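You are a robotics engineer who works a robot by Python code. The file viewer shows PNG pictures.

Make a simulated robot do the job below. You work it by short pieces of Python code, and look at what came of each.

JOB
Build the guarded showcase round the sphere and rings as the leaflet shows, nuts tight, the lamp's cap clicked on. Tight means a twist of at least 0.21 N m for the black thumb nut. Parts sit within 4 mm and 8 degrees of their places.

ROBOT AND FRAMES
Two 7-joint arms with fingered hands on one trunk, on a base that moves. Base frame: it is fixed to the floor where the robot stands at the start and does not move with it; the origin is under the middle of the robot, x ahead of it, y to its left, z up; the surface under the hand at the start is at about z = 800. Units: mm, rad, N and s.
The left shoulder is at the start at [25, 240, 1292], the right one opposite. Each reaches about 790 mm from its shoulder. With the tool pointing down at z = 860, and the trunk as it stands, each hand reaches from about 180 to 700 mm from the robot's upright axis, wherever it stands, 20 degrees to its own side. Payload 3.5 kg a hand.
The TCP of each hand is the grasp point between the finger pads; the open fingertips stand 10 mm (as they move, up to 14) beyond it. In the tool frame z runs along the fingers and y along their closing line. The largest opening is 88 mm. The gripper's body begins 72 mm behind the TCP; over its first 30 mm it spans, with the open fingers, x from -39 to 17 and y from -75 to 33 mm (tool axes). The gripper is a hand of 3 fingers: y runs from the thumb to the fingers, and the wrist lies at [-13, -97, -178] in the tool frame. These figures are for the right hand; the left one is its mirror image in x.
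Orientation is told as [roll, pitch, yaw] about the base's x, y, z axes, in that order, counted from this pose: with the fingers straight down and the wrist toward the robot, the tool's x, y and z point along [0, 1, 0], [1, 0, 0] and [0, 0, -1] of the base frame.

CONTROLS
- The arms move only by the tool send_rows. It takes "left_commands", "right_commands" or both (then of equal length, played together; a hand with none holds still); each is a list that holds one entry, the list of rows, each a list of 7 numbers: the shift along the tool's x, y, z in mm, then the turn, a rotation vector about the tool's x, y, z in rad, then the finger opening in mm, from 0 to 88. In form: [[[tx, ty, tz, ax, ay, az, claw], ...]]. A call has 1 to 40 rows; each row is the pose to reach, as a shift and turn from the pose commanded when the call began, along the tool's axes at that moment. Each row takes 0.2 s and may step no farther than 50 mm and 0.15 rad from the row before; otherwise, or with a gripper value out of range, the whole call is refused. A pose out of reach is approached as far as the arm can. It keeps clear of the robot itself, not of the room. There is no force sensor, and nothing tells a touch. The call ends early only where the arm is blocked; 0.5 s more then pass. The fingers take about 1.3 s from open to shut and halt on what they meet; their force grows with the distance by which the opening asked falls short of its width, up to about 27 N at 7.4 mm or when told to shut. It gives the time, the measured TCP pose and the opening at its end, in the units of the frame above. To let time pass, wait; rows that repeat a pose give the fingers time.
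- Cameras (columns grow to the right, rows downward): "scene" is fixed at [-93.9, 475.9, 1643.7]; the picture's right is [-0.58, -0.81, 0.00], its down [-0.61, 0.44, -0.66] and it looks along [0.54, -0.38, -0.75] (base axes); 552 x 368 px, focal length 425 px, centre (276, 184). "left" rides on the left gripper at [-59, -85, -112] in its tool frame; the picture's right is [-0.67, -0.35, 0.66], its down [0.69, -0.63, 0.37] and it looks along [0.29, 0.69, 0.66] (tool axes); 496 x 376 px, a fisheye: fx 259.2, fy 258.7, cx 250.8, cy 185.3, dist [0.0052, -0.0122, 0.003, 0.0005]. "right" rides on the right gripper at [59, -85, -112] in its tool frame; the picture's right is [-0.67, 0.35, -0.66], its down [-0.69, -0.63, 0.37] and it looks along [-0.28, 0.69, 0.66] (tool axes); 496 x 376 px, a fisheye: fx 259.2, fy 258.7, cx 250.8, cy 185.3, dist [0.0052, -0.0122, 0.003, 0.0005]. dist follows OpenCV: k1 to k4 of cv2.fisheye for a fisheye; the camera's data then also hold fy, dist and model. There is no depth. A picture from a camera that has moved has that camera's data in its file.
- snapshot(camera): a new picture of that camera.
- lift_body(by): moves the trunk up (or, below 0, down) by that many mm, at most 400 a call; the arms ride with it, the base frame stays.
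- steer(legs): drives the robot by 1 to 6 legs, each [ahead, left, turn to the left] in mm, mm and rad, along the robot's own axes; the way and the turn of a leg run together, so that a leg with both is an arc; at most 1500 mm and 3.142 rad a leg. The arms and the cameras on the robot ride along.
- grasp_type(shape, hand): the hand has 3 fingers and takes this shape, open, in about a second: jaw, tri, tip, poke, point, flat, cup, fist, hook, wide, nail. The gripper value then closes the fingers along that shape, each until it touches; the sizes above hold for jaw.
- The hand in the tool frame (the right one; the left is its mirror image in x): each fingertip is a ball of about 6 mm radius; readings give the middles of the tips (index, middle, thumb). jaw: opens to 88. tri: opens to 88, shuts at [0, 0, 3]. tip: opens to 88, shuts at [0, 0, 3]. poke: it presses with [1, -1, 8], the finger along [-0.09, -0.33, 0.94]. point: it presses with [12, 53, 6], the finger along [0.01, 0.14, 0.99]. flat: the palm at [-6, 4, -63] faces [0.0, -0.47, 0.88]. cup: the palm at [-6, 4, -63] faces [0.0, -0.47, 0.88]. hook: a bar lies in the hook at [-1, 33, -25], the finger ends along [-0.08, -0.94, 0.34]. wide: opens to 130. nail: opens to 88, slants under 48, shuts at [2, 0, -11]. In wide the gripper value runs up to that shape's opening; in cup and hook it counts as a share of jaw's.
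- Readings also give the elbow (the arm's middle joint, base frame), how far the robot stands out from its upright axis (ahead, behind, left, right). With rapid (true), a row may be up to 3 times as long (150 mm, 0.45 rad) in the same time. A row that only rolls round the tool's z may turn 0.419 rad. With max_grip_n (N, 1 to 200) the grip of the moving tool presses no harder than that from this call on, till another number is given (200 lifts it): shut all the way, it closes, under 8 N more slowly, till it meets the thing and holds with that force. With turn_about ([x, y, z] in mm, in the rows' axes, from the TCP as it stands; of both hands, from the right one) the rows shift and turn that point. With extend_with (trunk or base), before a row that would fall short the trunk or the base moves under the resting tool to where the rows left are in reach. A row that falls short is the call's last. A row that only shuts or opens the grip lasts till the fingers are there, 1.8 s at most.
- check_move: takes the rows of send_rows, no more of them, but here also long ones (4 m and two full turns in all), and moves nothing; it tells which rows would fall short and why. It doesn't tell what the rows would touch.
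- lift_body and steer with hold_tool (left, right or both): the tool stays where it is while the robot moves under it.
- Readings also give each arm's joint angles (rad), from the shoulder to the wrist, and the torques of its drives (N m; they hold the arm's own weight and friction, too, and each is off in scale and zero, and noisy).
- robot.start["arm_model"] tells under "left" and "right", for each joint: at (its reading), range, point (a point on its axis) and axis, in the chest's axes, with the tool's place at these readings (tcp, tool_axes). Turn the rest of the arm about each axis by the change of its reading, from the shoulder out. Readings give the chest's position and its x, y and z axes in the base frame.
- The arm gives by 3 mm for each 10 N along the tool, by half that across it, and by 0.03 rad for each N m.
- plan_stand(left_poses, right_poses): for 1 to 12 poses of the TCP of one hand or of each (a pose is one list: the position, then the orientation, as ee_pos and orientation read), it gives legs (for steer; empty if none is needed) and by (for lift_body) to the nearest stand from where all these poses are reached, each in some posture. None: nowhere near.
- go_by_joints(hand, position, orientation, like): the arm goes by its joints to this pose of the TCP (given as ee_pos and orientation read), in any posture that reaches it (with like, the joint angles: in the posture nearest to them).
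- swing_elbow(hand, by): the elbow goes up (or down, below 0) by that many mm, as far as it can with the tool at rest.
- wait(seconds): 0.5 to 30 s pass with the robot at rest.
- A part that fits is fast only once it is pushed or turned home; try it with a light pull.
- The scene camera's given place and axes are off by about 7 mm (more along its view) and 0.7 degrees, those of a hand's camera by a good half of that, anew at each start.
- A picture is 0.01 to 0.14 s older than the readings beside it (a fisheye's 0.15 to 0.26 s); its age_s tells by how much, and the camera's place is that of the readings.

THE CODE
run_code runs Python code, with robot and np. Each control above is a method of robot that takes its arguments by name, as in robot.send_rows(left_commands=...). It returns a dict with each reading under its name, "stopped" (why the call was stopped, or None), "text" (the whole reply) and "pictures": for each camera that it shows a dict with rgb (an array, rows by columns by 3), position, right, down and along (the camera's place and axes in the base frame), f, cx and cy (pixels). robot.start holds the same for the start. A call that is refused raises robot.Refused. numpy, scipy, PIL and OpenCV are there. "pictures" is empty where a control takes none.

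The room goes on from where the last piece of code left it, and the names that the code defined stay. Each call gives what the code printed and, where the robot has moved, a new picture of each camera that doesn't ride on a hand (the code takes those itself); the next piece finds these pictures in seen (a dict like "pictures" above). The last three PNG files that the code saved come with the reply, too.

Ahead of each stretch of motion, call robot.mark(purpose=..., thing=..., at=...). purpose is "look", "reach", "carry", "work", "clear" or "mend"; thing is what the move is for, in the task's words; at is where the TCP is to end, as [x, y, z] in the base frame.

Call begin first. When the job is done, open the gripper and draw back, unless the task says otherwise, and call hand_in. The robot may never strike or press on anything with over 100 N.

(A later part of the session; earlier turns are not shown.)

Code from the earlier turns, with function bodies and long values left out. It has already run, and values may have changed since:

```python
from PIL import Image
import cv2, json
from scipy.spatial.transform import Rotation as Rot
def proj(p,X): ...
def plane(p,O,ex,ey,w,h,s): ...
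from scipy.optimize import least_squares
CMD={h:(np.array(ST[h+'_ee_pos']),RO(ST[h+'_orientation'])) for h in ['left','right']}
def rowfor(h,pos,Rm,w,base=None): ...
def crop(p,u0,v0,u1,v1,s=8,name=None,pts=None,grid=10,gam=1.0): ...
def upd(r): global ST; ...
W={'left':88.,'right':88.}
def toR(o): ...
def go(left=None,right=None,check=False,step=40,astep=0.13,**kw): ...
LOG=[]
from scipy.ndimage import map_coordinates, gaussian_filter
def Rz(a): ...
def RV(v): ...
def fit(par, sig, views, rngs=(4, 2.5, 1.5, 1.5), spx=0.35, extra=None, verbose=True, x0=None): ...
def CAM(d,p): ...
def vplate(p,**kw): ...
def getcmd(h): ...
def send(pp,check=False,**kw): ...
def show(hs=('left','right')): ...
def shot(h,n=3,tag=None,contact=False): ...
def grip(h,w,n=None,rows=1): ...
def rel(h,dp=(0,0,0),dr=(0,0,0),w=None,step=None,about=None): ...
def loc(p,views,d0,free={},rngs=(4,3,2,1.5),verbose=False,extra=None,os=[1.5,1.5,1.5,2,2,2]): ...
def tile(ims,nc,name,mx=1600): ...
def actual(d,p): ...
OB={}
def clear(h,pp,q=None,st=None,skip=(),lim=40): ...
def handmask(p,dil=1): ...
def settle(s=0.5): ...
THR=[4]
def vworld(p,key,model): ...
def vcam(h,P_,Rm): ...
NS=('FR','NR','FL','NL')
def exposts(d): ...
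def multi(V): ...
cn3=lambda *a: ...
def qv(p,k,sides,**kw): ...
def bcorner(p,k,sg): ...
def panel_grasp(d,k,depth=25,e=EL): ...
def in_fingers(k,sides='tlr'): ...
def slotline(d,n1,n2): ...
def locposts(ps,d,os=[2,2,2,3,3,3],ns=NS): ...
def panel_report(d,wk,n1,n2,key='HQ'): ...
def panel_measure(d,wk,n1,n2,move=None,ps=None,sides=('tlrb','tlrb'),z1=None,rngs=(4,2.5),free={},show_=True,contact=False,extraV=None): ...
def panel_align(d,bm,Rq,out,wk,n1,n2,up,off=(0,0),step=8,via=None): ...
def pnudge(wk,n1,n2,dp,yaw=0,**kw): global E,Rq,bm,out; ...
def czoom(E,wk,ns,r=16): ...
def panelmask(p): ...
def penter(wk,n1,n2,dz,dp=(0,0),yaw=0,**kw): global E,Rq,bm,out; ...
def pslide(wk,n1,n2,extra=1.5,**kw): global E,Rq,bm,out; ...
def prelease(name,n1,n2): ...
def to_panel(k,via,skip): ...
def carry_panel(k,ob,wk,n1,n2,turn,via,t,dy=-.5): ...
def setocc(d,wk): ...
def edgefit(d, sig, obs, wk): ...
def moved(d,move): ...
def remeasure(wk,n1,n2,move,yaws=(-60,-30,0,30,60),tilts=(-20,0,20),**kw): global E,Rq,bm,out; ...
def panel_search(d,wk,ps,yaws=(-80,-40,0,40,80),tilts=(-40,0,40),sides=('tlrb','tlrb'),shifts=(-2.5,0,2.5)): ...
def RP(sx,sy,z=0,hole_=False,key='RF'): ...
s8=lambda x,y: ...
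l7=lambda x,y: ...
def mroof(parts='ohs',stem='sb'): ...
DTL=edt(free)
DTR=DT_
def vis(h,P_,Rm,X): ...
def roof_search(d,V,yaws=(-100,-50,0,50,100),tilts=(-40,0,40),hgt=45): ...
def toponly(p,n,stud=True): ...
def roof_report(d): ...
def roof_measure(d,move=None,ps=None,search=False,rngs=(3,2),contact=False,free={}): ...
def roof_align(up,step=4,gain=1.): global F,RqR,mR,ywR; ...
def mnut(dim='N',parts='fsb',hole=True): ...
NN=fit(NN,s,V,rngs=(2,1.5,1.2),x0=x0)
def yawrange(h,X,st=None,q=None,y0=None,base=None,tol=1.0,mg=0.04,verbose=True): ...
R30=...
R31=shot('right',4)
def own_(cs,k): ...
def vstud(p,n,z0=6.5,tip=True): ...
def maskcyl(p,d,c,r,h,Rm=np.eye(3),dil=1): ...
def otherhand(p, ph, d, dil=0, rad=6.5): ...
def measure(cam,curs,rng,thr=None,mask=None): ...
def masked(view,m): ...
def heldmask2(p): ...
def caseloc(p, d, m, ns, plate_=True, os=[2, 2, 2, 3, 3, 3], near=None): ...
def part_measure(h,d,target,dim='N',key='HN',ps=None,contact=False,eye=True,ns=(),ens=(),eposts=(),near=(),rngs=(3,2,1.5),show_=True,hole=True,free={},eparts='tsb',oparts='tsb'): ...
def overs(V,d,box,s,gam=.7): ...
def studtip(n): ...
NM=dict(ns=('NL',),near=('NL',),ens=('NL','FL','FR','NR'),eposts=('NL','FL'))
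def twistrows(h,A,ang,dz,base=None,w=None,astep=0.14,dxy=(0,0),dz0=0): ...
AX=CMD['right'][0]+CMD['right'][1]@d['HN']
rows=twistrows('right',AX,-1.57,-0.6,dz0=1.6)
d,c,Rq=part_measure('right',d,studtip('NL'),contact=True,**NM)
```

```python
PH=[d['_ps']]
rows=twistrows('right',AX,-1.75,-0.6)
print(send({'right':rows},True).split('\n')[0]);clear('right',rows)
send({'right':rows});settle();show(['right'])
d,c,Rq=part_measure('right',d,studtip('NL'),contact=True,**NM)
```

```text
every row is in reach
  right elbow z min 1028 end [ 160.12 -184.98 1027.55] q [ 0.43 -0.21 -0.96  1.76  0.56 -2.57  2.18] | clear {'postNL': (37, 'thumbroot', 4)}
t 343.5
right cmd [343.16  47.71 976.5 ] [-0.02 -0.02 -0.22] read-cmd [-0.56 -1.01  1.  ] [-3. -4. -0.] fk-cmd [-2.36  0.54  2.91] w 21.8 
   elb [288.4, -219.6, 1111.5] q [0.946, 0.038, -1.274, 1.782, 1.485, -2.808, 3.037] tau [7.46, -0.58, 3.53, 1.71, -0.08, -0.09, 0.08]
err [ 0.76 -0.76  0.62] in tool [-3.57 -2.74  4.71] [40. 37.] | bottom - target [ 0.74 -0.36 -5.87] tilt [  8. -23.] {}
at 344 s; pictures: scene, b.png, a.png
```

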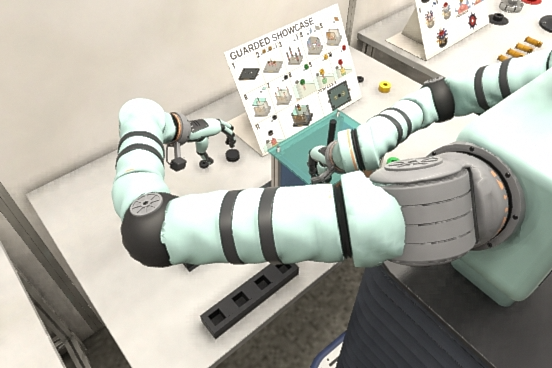

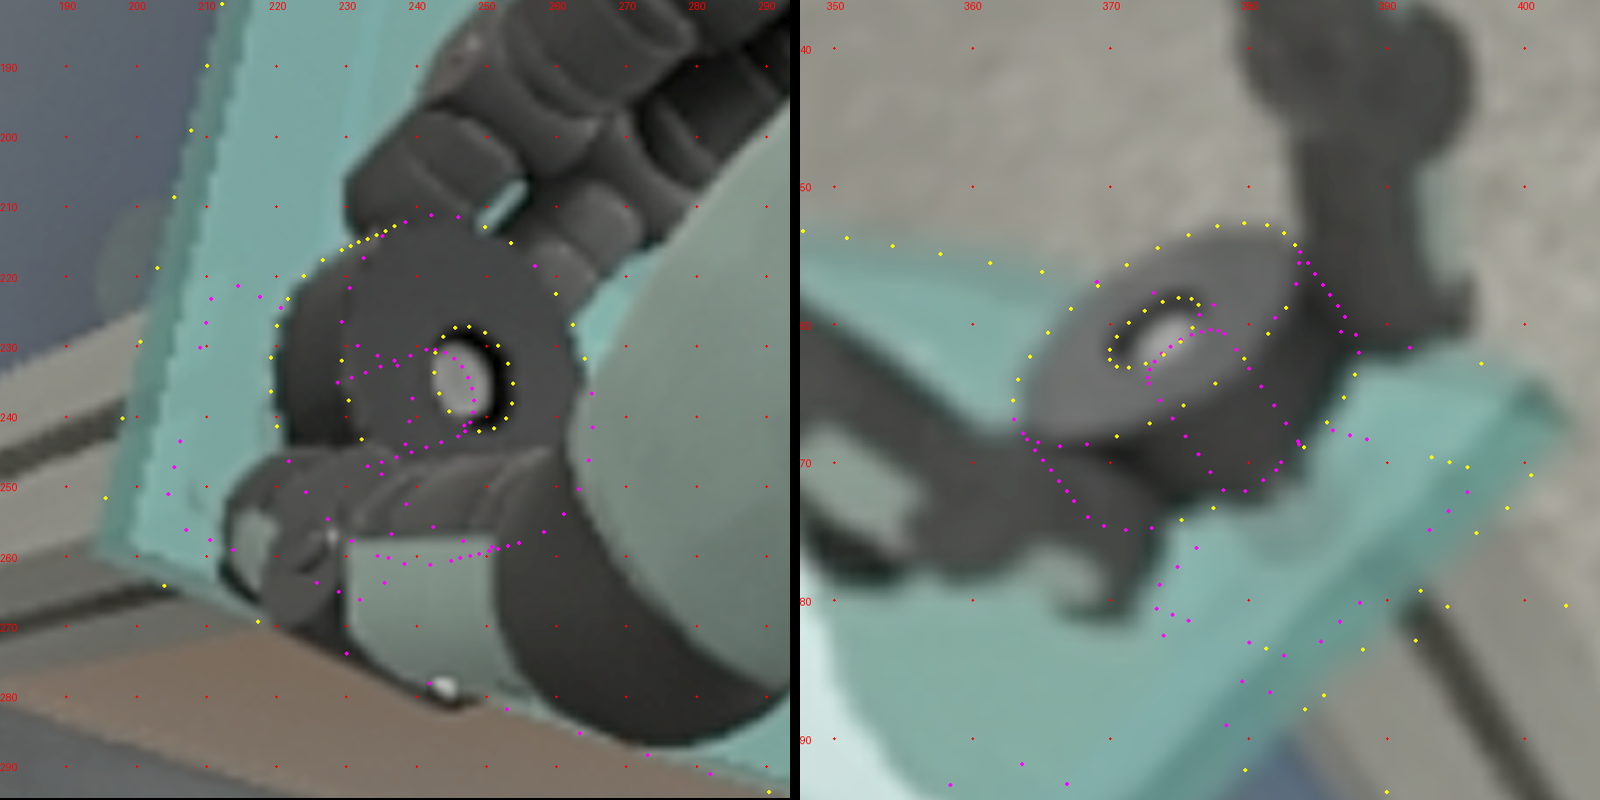

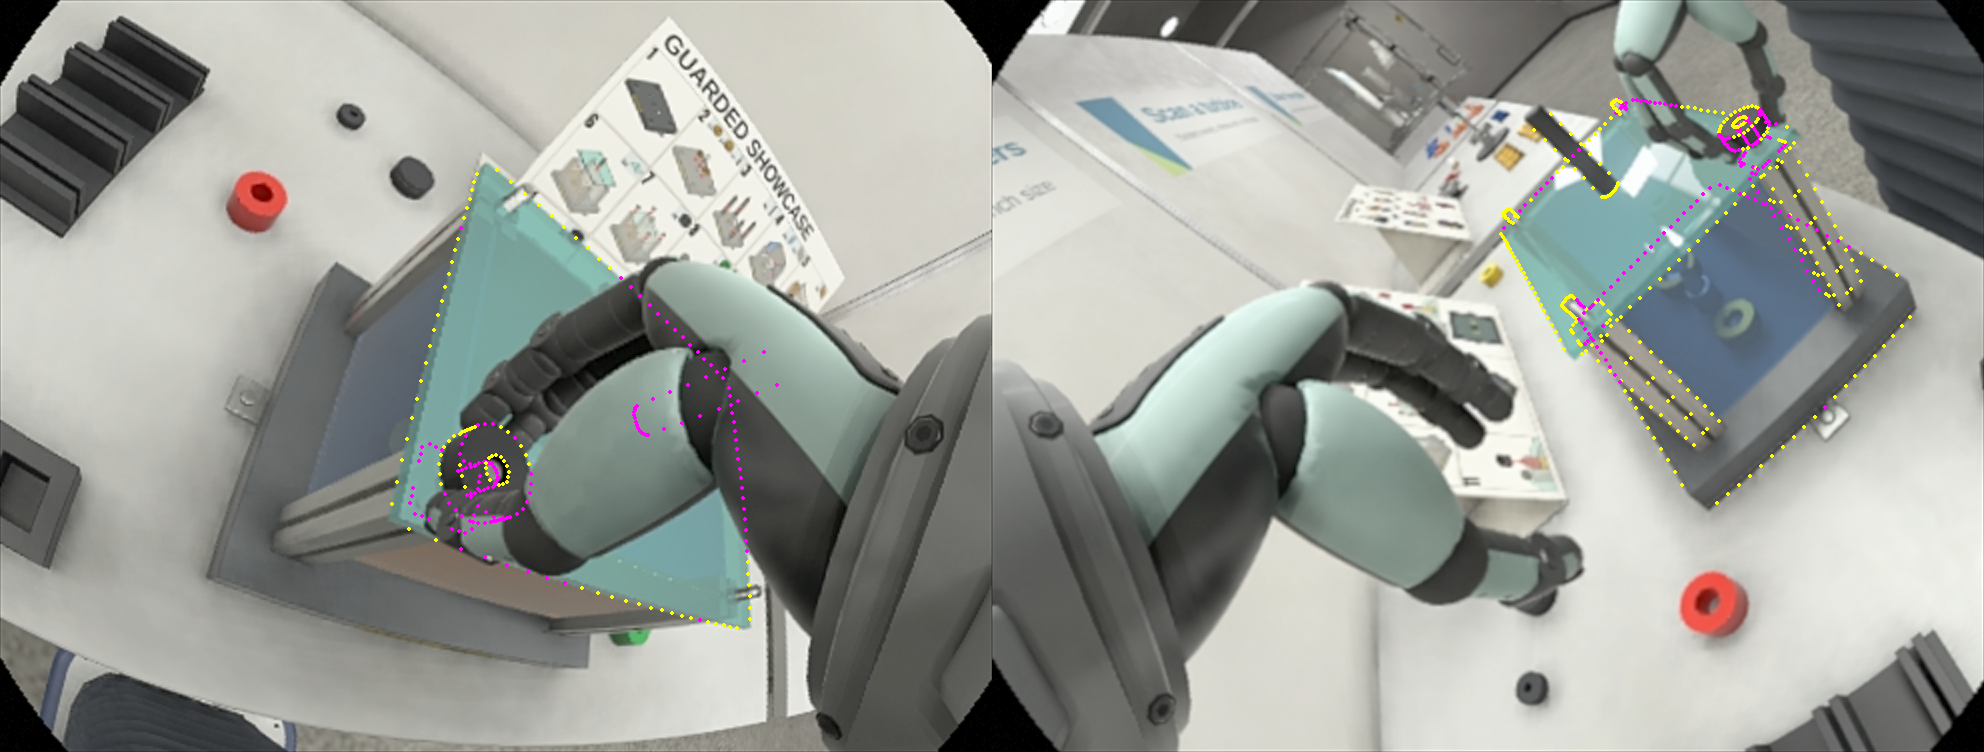

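```python
PH.append(d['_ps'])
bx=OB['leaflet'];print(bx)
c0,hs,Rl=bx
# choose the pictures that see the leaflet from nearest
n_=Rl[:,0];res=[]
def lp(a,b): return c0-Rl[:,0]*4*np.sign(Rl[0,0])+Rl[:,1]*a+Rl[:,2]*b
tile([crop(R30,270,30,496,230,5,grid=20),crop(R31,270,20,496,230,5,grid=20)],2,'a.png',mx=2200)
```

```text
(array([ 714.43, -193.97,  936.53]), array([  4., 211., 150.]), array([[ 0.86, -0.09,  0.5 ],
       [ 0.08,  1.  ,  0.05],
       [-0.5 ,  0.  ,  0.86]]))
at 344 s; pictures: none, as the robot has not moved
```

View a.png

```text
The path a.png is not an absolute path, it should start with `/`. Maybe you meant /a.png?
```

```python
c0,hs,Rl=OB['leaflet']
def leaf(p,a0,a1,b0,b1,s=5):
    O=c0-Rl[:,0]*4+Rl[:,1]*a1+Rl[:,2]*b1
    return Image.fromarray(plane(CAM(NN,p),O,-Rl[:,1],-Rl[:,2],a1-a0,b1-b0,s))
X=c0+Rl[:,1]*60+Rl[:,2]*(-100);sc=[]
for p in LOG:
    if p['h']=='scene':continue
    uv=proj(p,X);dd=np.linalg.norm(p['position']-X);cs=abs((p['position']-X)@Rl[:,0])/dd
    if 20<uv[0]<480 and 20<uv[1]<360 and (X-p['position'])@p['along']>0:
        m=(DTL if p['h']=='left' else DTR)[int(uv[1]),int(uv[0])]
        if m>15:sc.append((round(dd/np.sqrt(cs)),p['id'],p['h']))
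print(sorted(sc)[:12])
ids=[i for _,i,_ in sorted(sc)[:4]]
tile([leaf(LOG[i],-60,211,-150,50,3) for i in ids],2,'b.png')
```

```text
[(317, 71, 'left'), (318, 69, 'left'), (318, 73, 'left'), (329, 230, 'left'), (334, 67, 'left'), (336, 65, 'left'), (338, 63, 'left'), (340, 61, 'left'), (354, 59, 'left'), (368, 167, 'left'), (370, 169, 'left'), (370, 208, 'left')]
at 344 s; pictures: b.png
```

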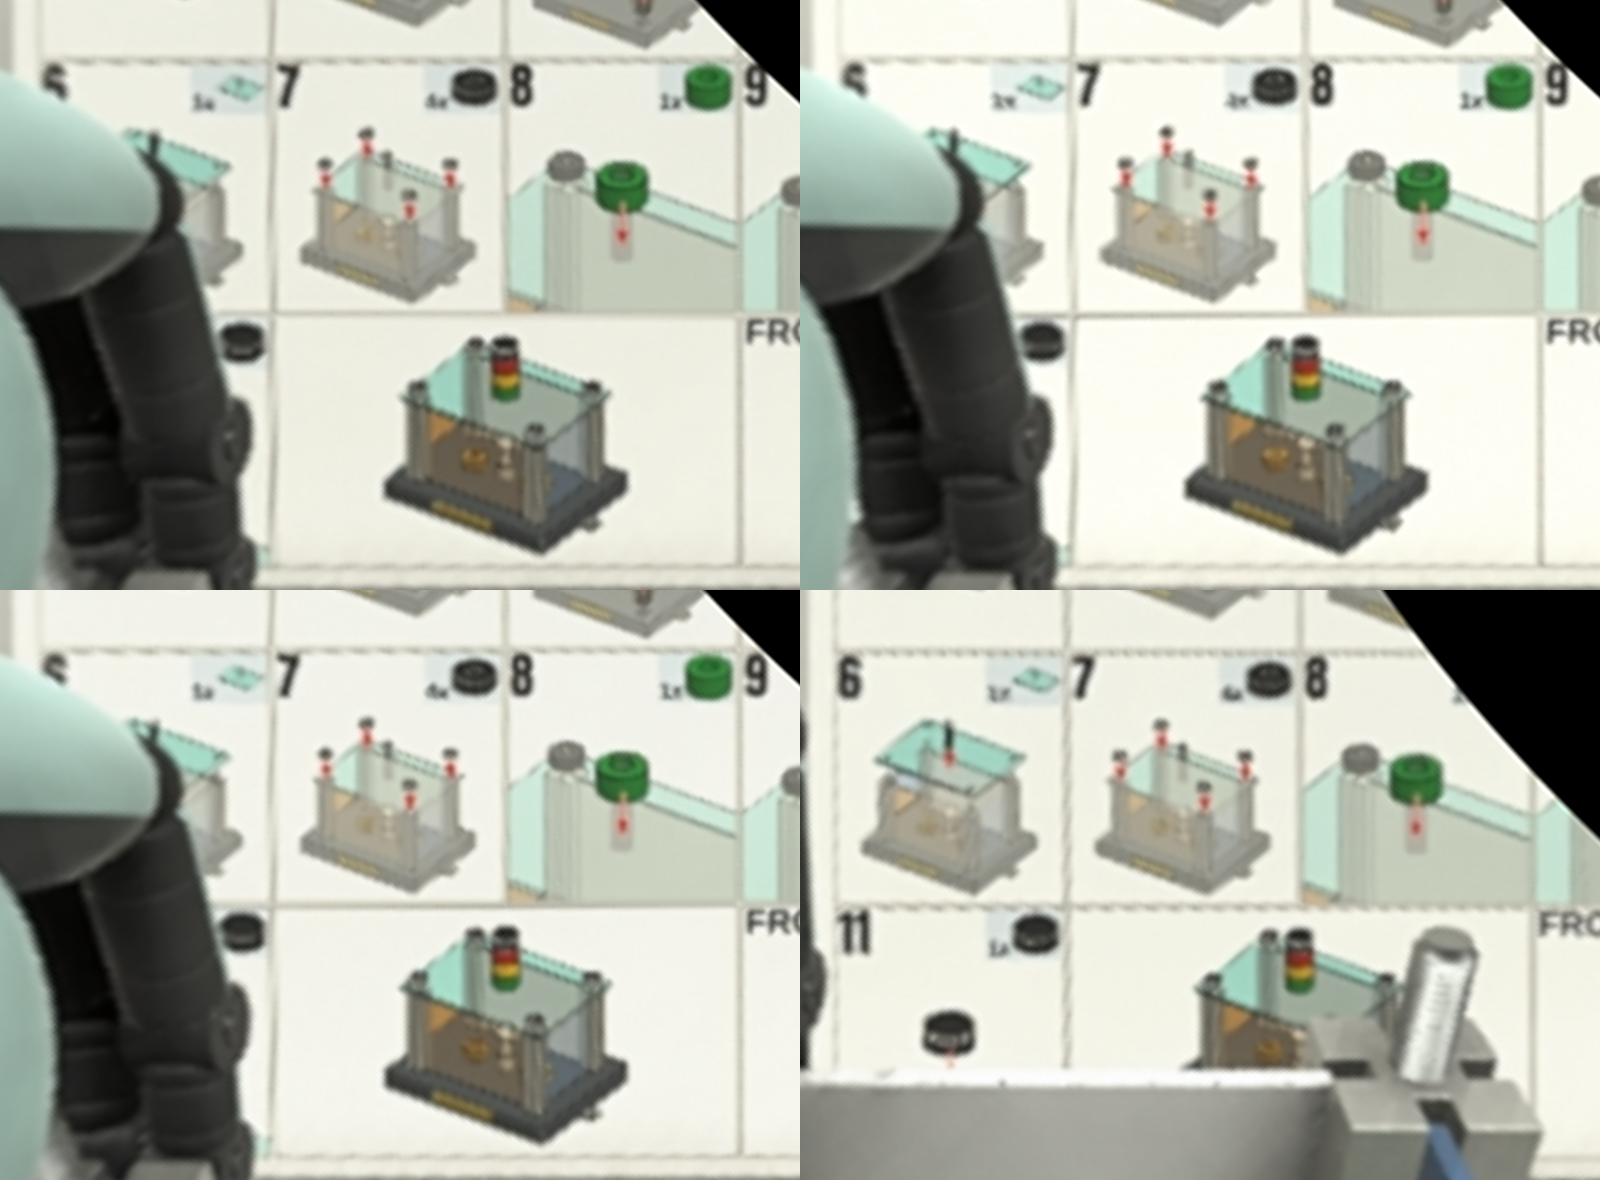

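```python
def axpose(h,A,yaw,z,hn=(-3.2,-2.4)):
    Rm=toR(yaw);return np.r_[A[:2],z]-Rm@np.array([hn[0]*(1 if h=='right' else -1),hn[1],0]),Rm
def unwindrows(h,A,y0,y1,z,w=38,wend=None,astep=0.145,hn=(-3.2,-2.4)):
    n=int(np.ceil(abs(y1-y0)/astep))+1;v=np.ones(n);v[0]=v[-1]=.5;s=np.cumsum(v)/v.sum();p0,R0_=CMD[h];pa,Ra=axpose(h,A,y0,z,hn);dp=p0-pa;dr=Rot.from_matrix(R0_@Ra.T).as_rotvec();o=[]
    for k,a in enumerate(s):
        p,Rm=axpose(h,A,y0+(y1-y0)*a,z,hn);f=max(0,1-(k+1)/8);o.append((p+dp*f,RV(dr*f)@Rm,float(w if wend is None or k<n-2 else wend)))
    return o
AX=np.array([340.1,44.9])
grip('right',38,200)
rows=unwindrows('right',AX,-0.22,4.2,980.4,astep=0.135)
t=send({'right':rows},True).split('\n')[0];print(len(rows),t);clear('right',rows)
```

```text
grip right 38.3 [[5.4, 25.3, 2.8], [-9.3, 25.2, 2.6], [-0.1, -26.5, 1.1]]
34 right hand would fall short: row 24, 25, 26, 27, 28, 29, 30, 31, 32, 33, 34 (row 24: joint 6, 7 at its end (1 is at the shoulder); short by 2.0 mm and 3.159 rad; another posture of the arm reaches the last pose; with extend_with the robot looks for a place from which the rows are in reach)
  right elbow z min 1103 end [ 320.81 -138.7  1235.77] q [ 1.47 -0.09 -1.51  1.03  2.66 -2.45 -1.78] | clear {'postNL': (38, 'thumbroot', 0), 'stem': (32, 'cam', 23)}
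at 345 s; pictures: scene
```

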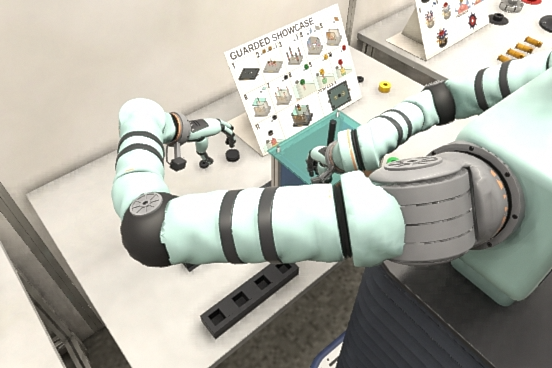

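```python
def rowsfor(h,v):
    o=[];pv=np.zeros(3)
    for p,Rm,w in v:
        r=list(rowfor(h,p,Rm,w,CMD[h]));rv=np.array(r[3:6]);a=np.linalg.norm(rv)
        if a>1e-6:
            rv=min([rv,rv*(1-2*np.pi/a),rv*(1+2*np.pi/a)],key=lambda x:np.linalg.norm(x-pv))
        r[3:6]=[float(x) for x in rv];pv=rv;o.append(r)
    return o
def send(pp,check=False,**kw):
    cmd={h+'_commands':[rowsfor(h,v)] for h,v in pp.items()}
    if check: return robot.check_move(**cmd,**kw)['text']
    r=upd(robot.send_rows(**cmd,**kw))
    for h,v in pp.items(): W[h]=v[-1][2];CMD[h]=(v[-1][0].copy(),v[-1][1].copy())
    if r['stopped'] or 'short' in r['text'] or not r['text'].startswith('t:'):
        print('!!',r['stopped'],r['text'].split('\nt:')[0][:500])
    if r['stopped'] or 'short' in r['text']:
        for h in pp:getcmd(h)
    return r
def freenut(p,d,n,z0,m=None,show_=True,rngs=(3,2,1.2),ens=('NL','FL','FR','NR'),eposts=('NL','FL'),ph=None):
    # height of a nut that stands free on stud n, from the watching camera's picture p
    d=dict(d);d['_c']=np.array(d['RF']);THR[0]=3;handmask(p);c=d['T'+n]+[0,0,19.8+z0];d['WN']=c;d['WN_a']=np.zeros(3)
    al,fr=otherhand(p,ph,d) if ph is not None else (np.zeros(p['rgb'].shape[:2],bool),)*2
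    me=maskcyl(p,d,c,d['N_r'],d['N_h']);Ve=caseloc(p,d,al|me,ens,eposts);d=loc(p,Ve,d,os=[2,2,2,3,3,3],rngs=(4,2.5,1.5))
    Vn=masked(vworld(p,'WN',mnut(parts='tsb',hole=False)),fr);cam=CAM(d,p);e=(c-cam['position'])[:2];e/=np.linalg.norm(e)
    d=fit(d,dict(WN=[1,1,3]),[Vn],rngs=rngs,verbose=False,extra=lambda q:[(q['WN']-c)[:2]@e/0.05]);THR[0]=4
    print('free nut bottom - tip',np.round(d['WN']-d['T'+n]-[0,0,19.8],2))
    uv=proj(cam,d['WN']);hs=259*30/np.linalg.norm(cam['position']-c);im=overs(Ve+[Vn],d,(uv[0]-hs,uv[1]-hs,uv[0]+hs,uv[1]+hs),350/hs)
    return d['WN'][2]-d['T'+n][2]-19.8,im
pl=shot('left',5);ph=shot('right',2);z,im=freenut(pl,d,'NL',-6,ph=ph)
t=send({'right':rows},True).split('\n')[0];print(len(rows),t)
if 'every' in t:
    send({'right':rows});settle();show(['right'])
    pl=shot('left',5);ph=shot('right',4);z,im2=freenut(pl,d,'NL',-6,ph=ph)
    tile([im,im2,crop(ph,190,180,300,290,6,gam=.7)],3,'a.png',mx=2000)
```

```text
free nut bottom - tip [ 0.02 -0.01 -5.61]
34 every row is in reach
t 353.7
right cmd [341.71  41.24 980.4 ] [ 0.    0.   -2.08] read-cmd [-0.31 -0.14 -0.7 ] [-3.  2.  1.] fk-cmd [-1.77  0.65  1.1 ] w 38.3 
   elb [320.2, -142.5, 1238.3] q [1.491, -0.086, -1.529, 1.051, 2.676, -2.419, -1.787] tau [11.34, 3.04, 4.16, 0.29, 0.02, -0.08, 0.07]
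free nut bottom - tip [ 0.38 -0.13 -5.59]
at 354 s; pictures: scene, a.png
```

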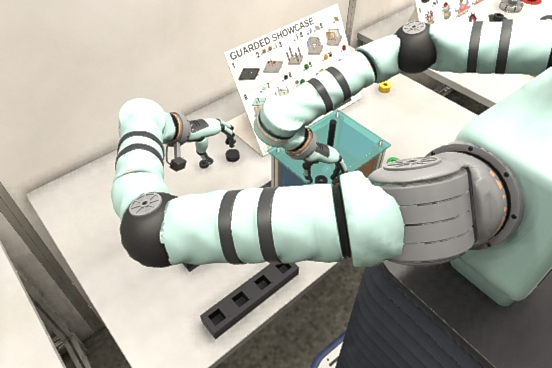

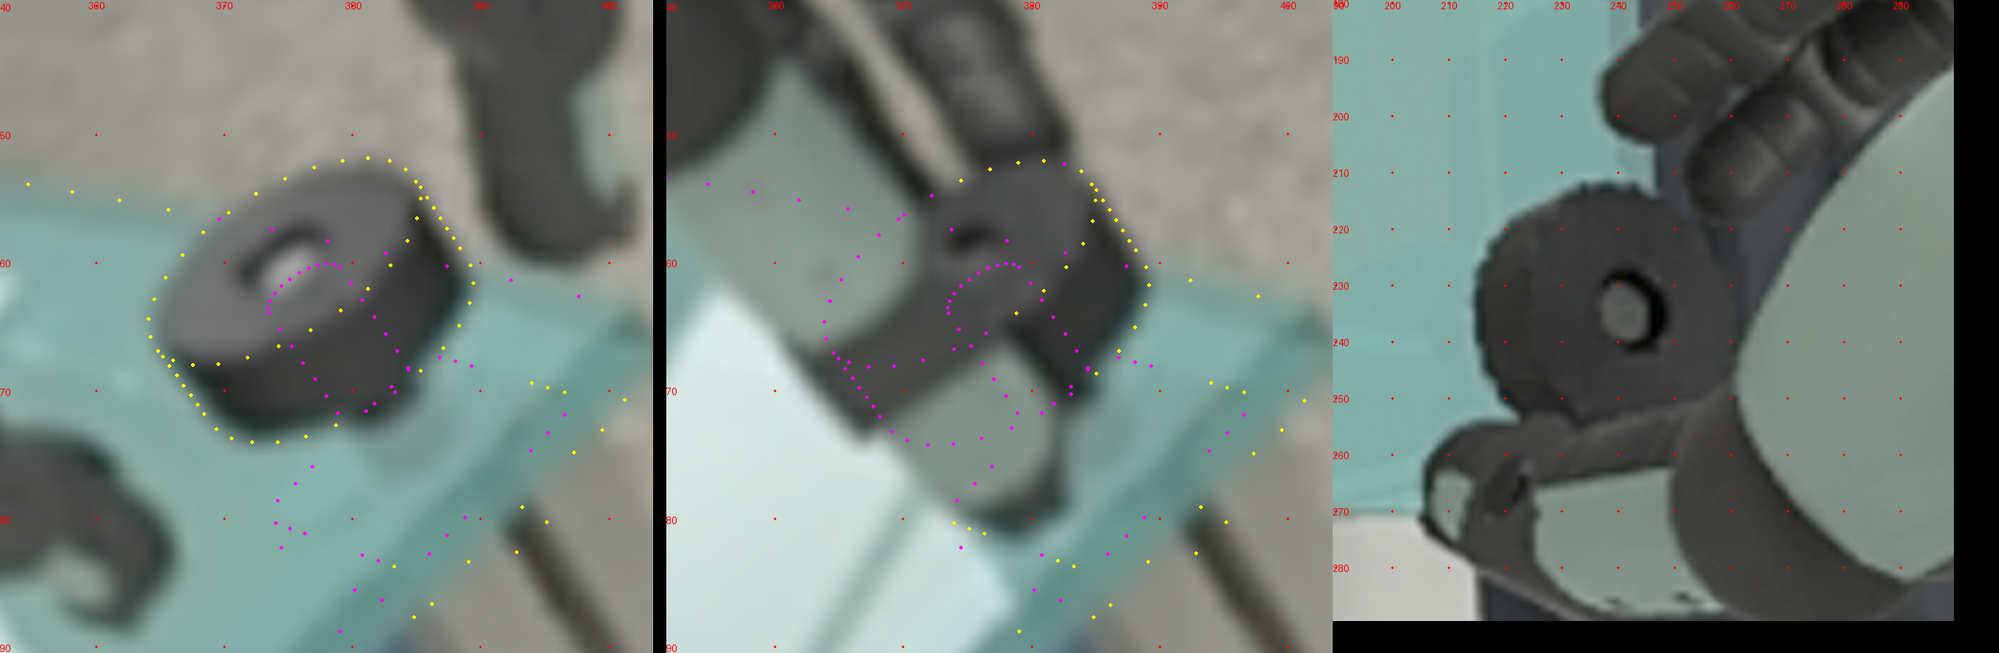

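```python
PL1=pl
grip('right',0,10)
rows=twistrows('right',AX,-4.1,-1.2,astep=0.14)
t=send({'right':rows},True).split('\n')[0];print(len(rows),t)
send({'right':rows});show(['right'])
ph0=shot('right',3)
grip('right',38,200);settle()
pl=shot('left',5);ph=shot('right',4);z,im2=freenut(pl,d,'NL',-6,ph=ph)
tile([im,im2,crop(ph0,190,180,300,290,6,gam=.7),crop(ph,190,180,300,290,6,gam=.7)],2,'a.png',mx=2000)
```

```text
grip right 21.9 [[4.6, 13.8, 3.1], [-8.6, 14.9, 4.0], [-0.3, -20.3, 2.1]]
31 every row is in reach
t 361.6
right cmd [342.17  48.32 979.2 ] [0.  0.  0.1] read-cmd [-0.37  0.68  0.5 ] [ 3. -5.  2.] fk-cmd [-1.4   1.26  2.02] w 18.4 
   elb [339.7, -241.4, 1190.3] q [1.243, 0.213, -1.499, 1.918, 1.269, -2.122, 2.615] tau [9.67, 1.03, 4.66, 1.43, -0.14, -0.14, 0.07]
grip right 36.9 [[4.7, 25.1, 3.1], [-10.5, 24.9, 4.1], [-1.3, -25.4, 2.5]]
free nut bottom - tip [ 0.15 -0.06 -6.1 ]
at 363 s; pictures: scene, a.png
```

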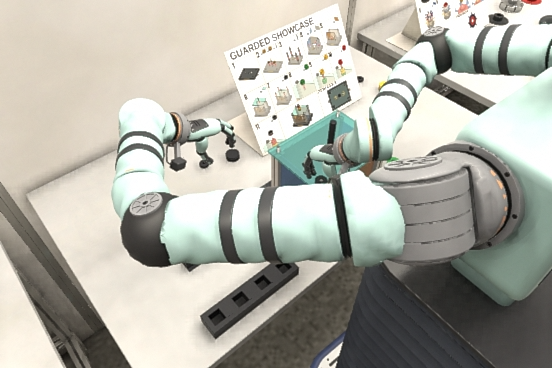

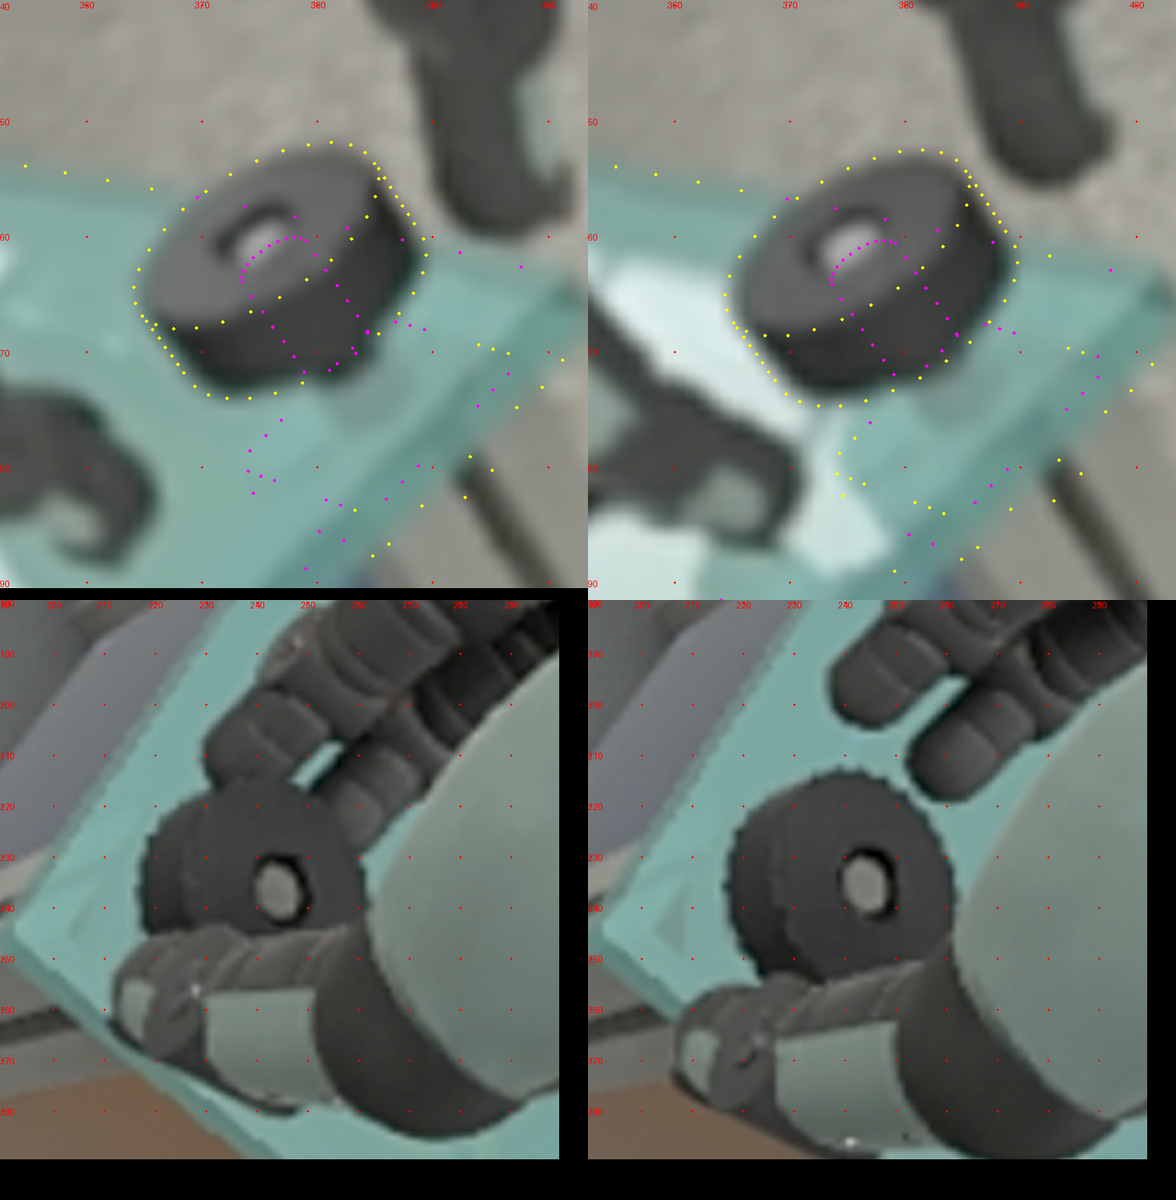

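```python
def selfloc(p,d,n,z,near=True):
    d=dict(d);d['_c']=np.array(d['RF']);THR[0]=3;handmask(p);m=p['mask'].copy()|maskcyl(p,d,d['T'+n]+[0,0,19.8+z],d['N_r']+1,d['N_h']);LOG[p['id']]['mask']=np.zeros_like(m)
    V=caseloc(p,d,m,[k for k in NS if k!=n],(),near=None)+[masked(vplate(p,pegs='',centre=False,holes=()),m)]
    d=loc(p,V,d,os=[2,2,2,5,5,8],rngs=(4,2.5,1.5,1.2));THR[0]=4
    P_,Rm=actual(d,p);print('pos-cmd',np.round(P_-p['cmd'][0],2),'rot-cmd',np.round(Rot.from_matrix(Rm@p['cmd'][1].T).as_rotvec()*1000,1),'tau',p['st'][p['h']+'_joint torques'],'q',p['st'][p['h']+'_joint angles'])
    return d,V
d0,V0=selfloc(ph0,d,'NL',-6);d1,V1=selfloc(ph,d,'NL',-6)
tile([overs(V0,d0,(0,0,496,376),2),overs(V1,d1,(0,0,496,376),2)],2,'a.png',mx=1984)
# stud and nut close up from the left eye
tile([crop(PL1,355,45,405,95,14,gam=.5),crop(pl,355,45,405,95,14,gam=.5)],2,'b.png')
```

```text
pos-cmd [-1.63  0.87 -0.85] rot-cmd [  1.5 -12.3  20.7] tau [9.67, 1.03, 4.66, 1.43, -0.14, -0.14, 0.07] q [1.243, 0.213, -1.499, 1.918, 1.269, -2.122, 2.615]
pos-cmd [-2.14  0.42 -1.1 ] rot-cmd [  3.7 -13.4   5.3] tau [9.87, 1.6, 5.21, 1.86, -0.41, -0.26, 0.08] q [1.243, 0.213, -1.501, 1.918, 1.267, -2.122, 2.613]
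at 363 s; pictures: a.png, b.png
```

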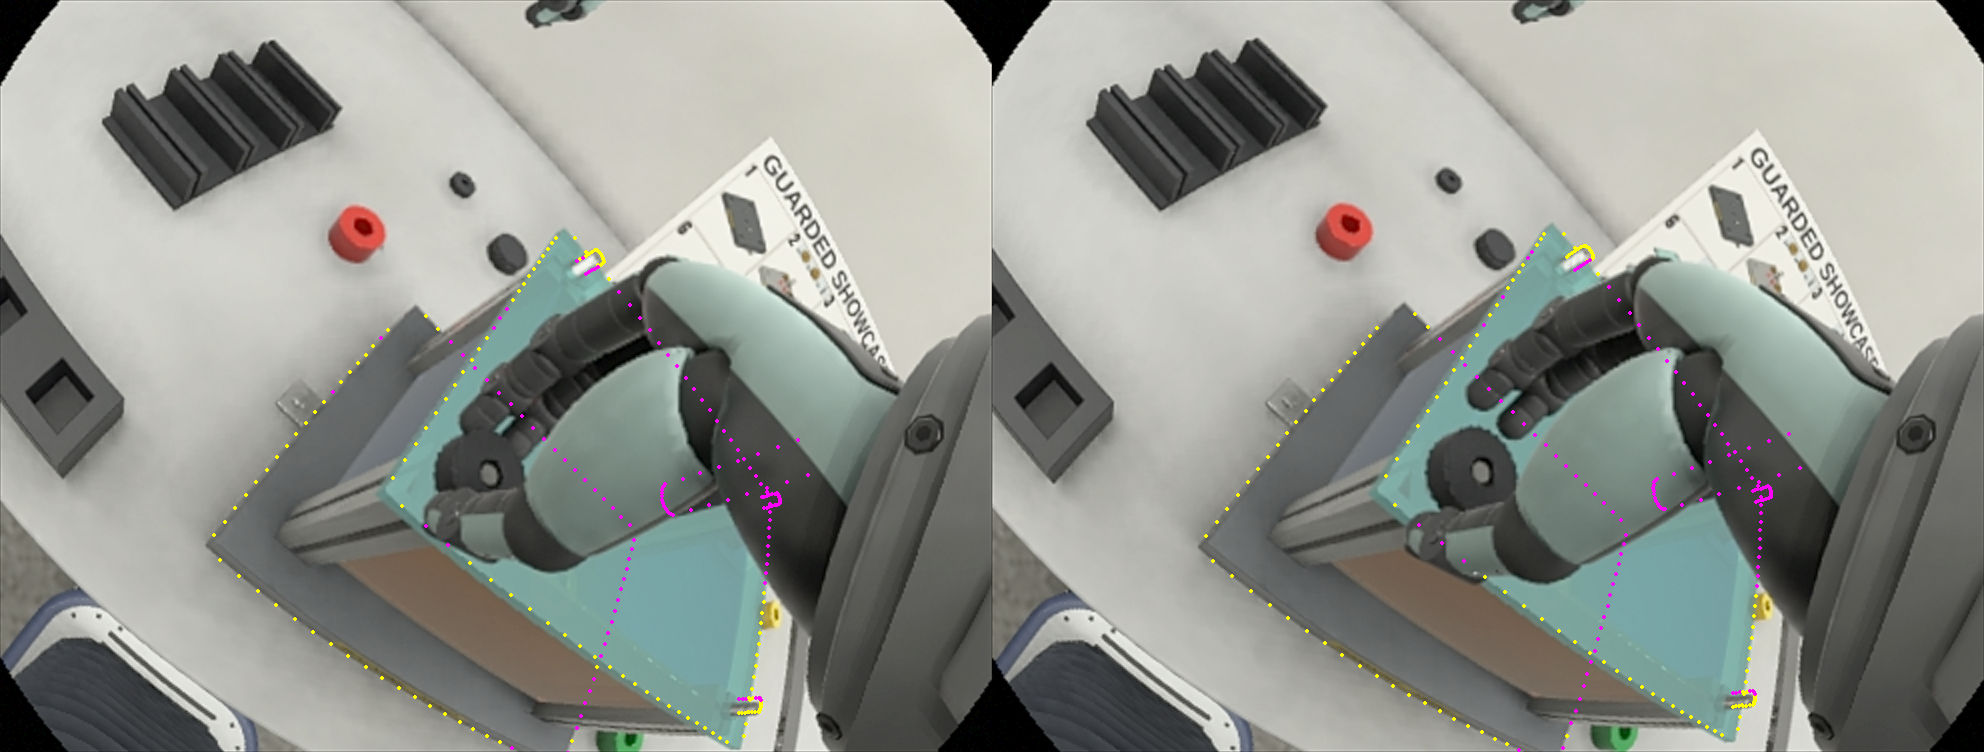

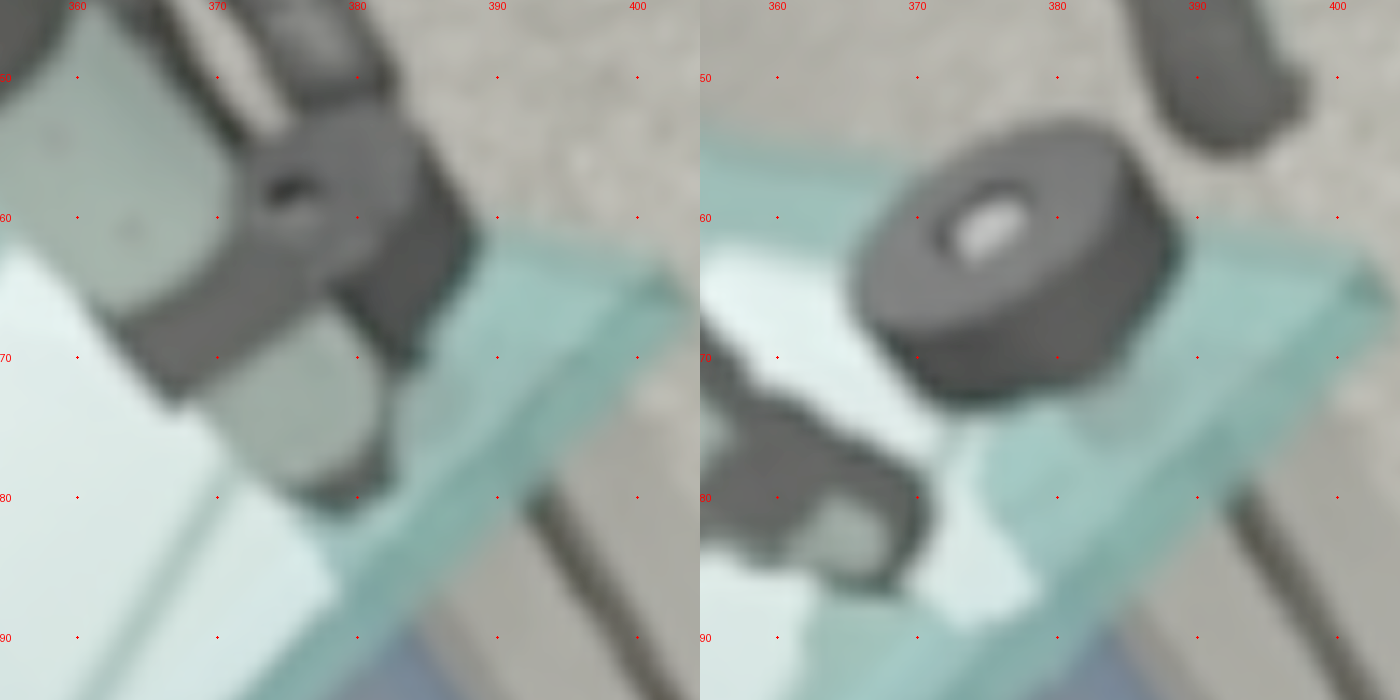

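```python
LP=[p for p in LOG[-22:] if p['h']=='left'];print([(p['id'],p['st']['t']) for p in LP])
tile([crop(p,355,45,410,100,7,gam=.8) for p in LP],4,'a.png')
def shiftof(a,b,box):
    u0,v0,u1,v1=box;A=cv2.GaussianBlur(a['rgb'].astype(np.float32),(0,0),.7);B_=cv2.GaussianBlur(b['rgb'].astype(np.float32),(0,0),.7)
    vv,uu=np.mgrid[v0:v1,u0:u1].astype(np.float32)
    def f(x):
        w=np.stack([map_coordinates(B_[...,k],[vv+x[1],uu+x[0]],order=3,prefilter=True) for k in range(3)],-1);return (w*x[2]+x[3]-A[v0:v1,u0:u1]).ravel()
    s=least_squares(f,[0,0,1,0],loss='soft_l1',f_scale=4,diff_step=None,x_scale=[1,1,.1,10]);return np.round(s.x[:2],2)
for p in LP[1:]:
    print(p['id'],'plate corner',shiftof(LP[0],p,(440,120,465,160)),'roof corner',shiftof(LP[0],p,(396,58,408,74)),'far corner',shiftof(LP[0],p,(284,165,298,183)),'stem',shiftof(LP[0],p,(264,50,282,70)))
```

```text
[(258, 317.4), (262, 331.4), (264, 332.7), (266, 334.2), (268, 335.7), (270, 339.0), (272, 343.5), (273, 345.4), (275, 353.7), (278, 363.4)]
262 plate corner [-0.08 -0.05] roof corner [0. 0.] far corner [-0.02 -0.5 ] stem [-1.97 -4.35]
264 plate corner [-0.16 -0.08] roof corner [-0. -0.] far corner [-0.01 -0.31] stem [-1.87 -4.28]
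266 plate corner [-0.16 -0.14] roof corner [ 0.   -0.07] far corner [-0.04 -0.55] stem [-2.39 -1.42]
268 plate corner [-0.21 -0.02] roof corner [0.   0.14] far corner [-0.14  0.06] stem [-1.98 -4.36]
270 plate corner [-0.02 -0.01] roof corner [0.   0.16] far corner [-0.01  0.07] stem [-0.62 -0.66]
272 plate corner [-0.24 -0.11] roof corner [ 0. -0.] far corner [-0.05 -0.09] stem [-1.58 -4.64]
273 plate corner [-0.01 -0.12] roof corner [0.16 0.47] far corner [ 0.62 -0.54] stem [-1.26 -4.68]
275 plate corner [-0.04 -0.05] roof corner [ 0.   -0.08] far corner [ 0.68 -0.36] stem [-0.72 -4.3 ]
278 plate corner [-0.04 -0.15] roof corner [ 0.34 -0.45] far corner [ 0.73 -0.49] stem [-0.41 -2.58]
at 363 s; pictures: a.png
```

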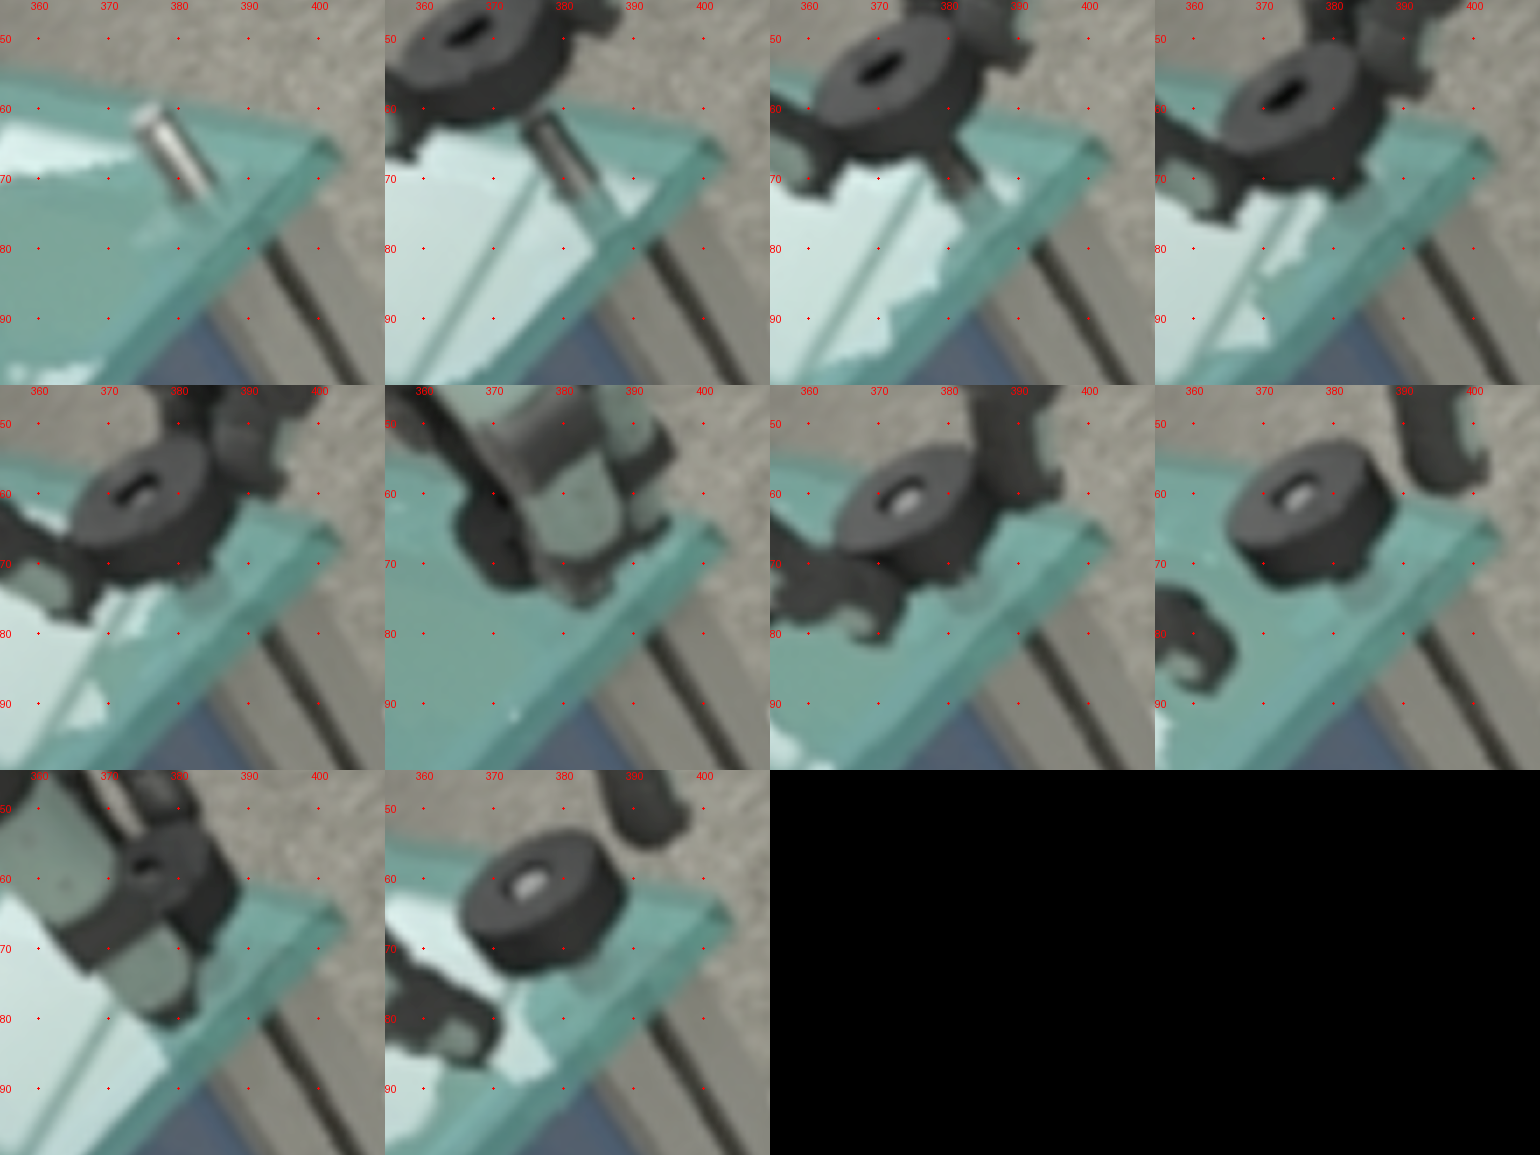

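```python
def best(X,k=6):
    sc=[]
    for p in LOG:
        if p['h']=='scene':continue
        uv=proj(p,X);dd=np.linalg.norm(p['position']-X);cs=abs((p['position']-X)@Rl[:,0])/dd
        if 10<uv[0]<486 and 10<uv[1]<366 and (X-p['position'])@p['along']>0:
            m=(DTL if p['h']=='left' else DTR)[int(uv[1]),int(uv[0])]
            if m>6:sc.append((round(dd/np.sqrt(cs)),p['id'],p['h']))
    return sorted(sc)[:k]
ims=[]
for a in (23,-56,-135):
    X=c0+Rl[:,1]*a+Rl[:,2]*(-8);b=best(X);print(a,b)
    for _,i,_ in b[:3]:ims.append(leaf(LOG[i],a-65,a+25,-55,25,6))
tile(ims,3,'b.png')
```

```text
23 [(305, 71, 'left'), (306, 69, 'left'), (306, 73, 'left'), (315, 67, 'left'), (316, 65, 'left'), (317, 63, 'left')]
-56 [(316, 69, 'left'), (316, 71, 'left'), (316, 73, 'left'), (325, 67, 'left'), (326, 63, 'left'), (326, 65, 'left')]
-135 [(342, 56, 'right'), (343, 60, 'right'), (343, 62, 'right'), (343, 64, 'right'), (343, 66, 'right'), (343, 68, 'right')]
at 363 s; pictures: b.png
```

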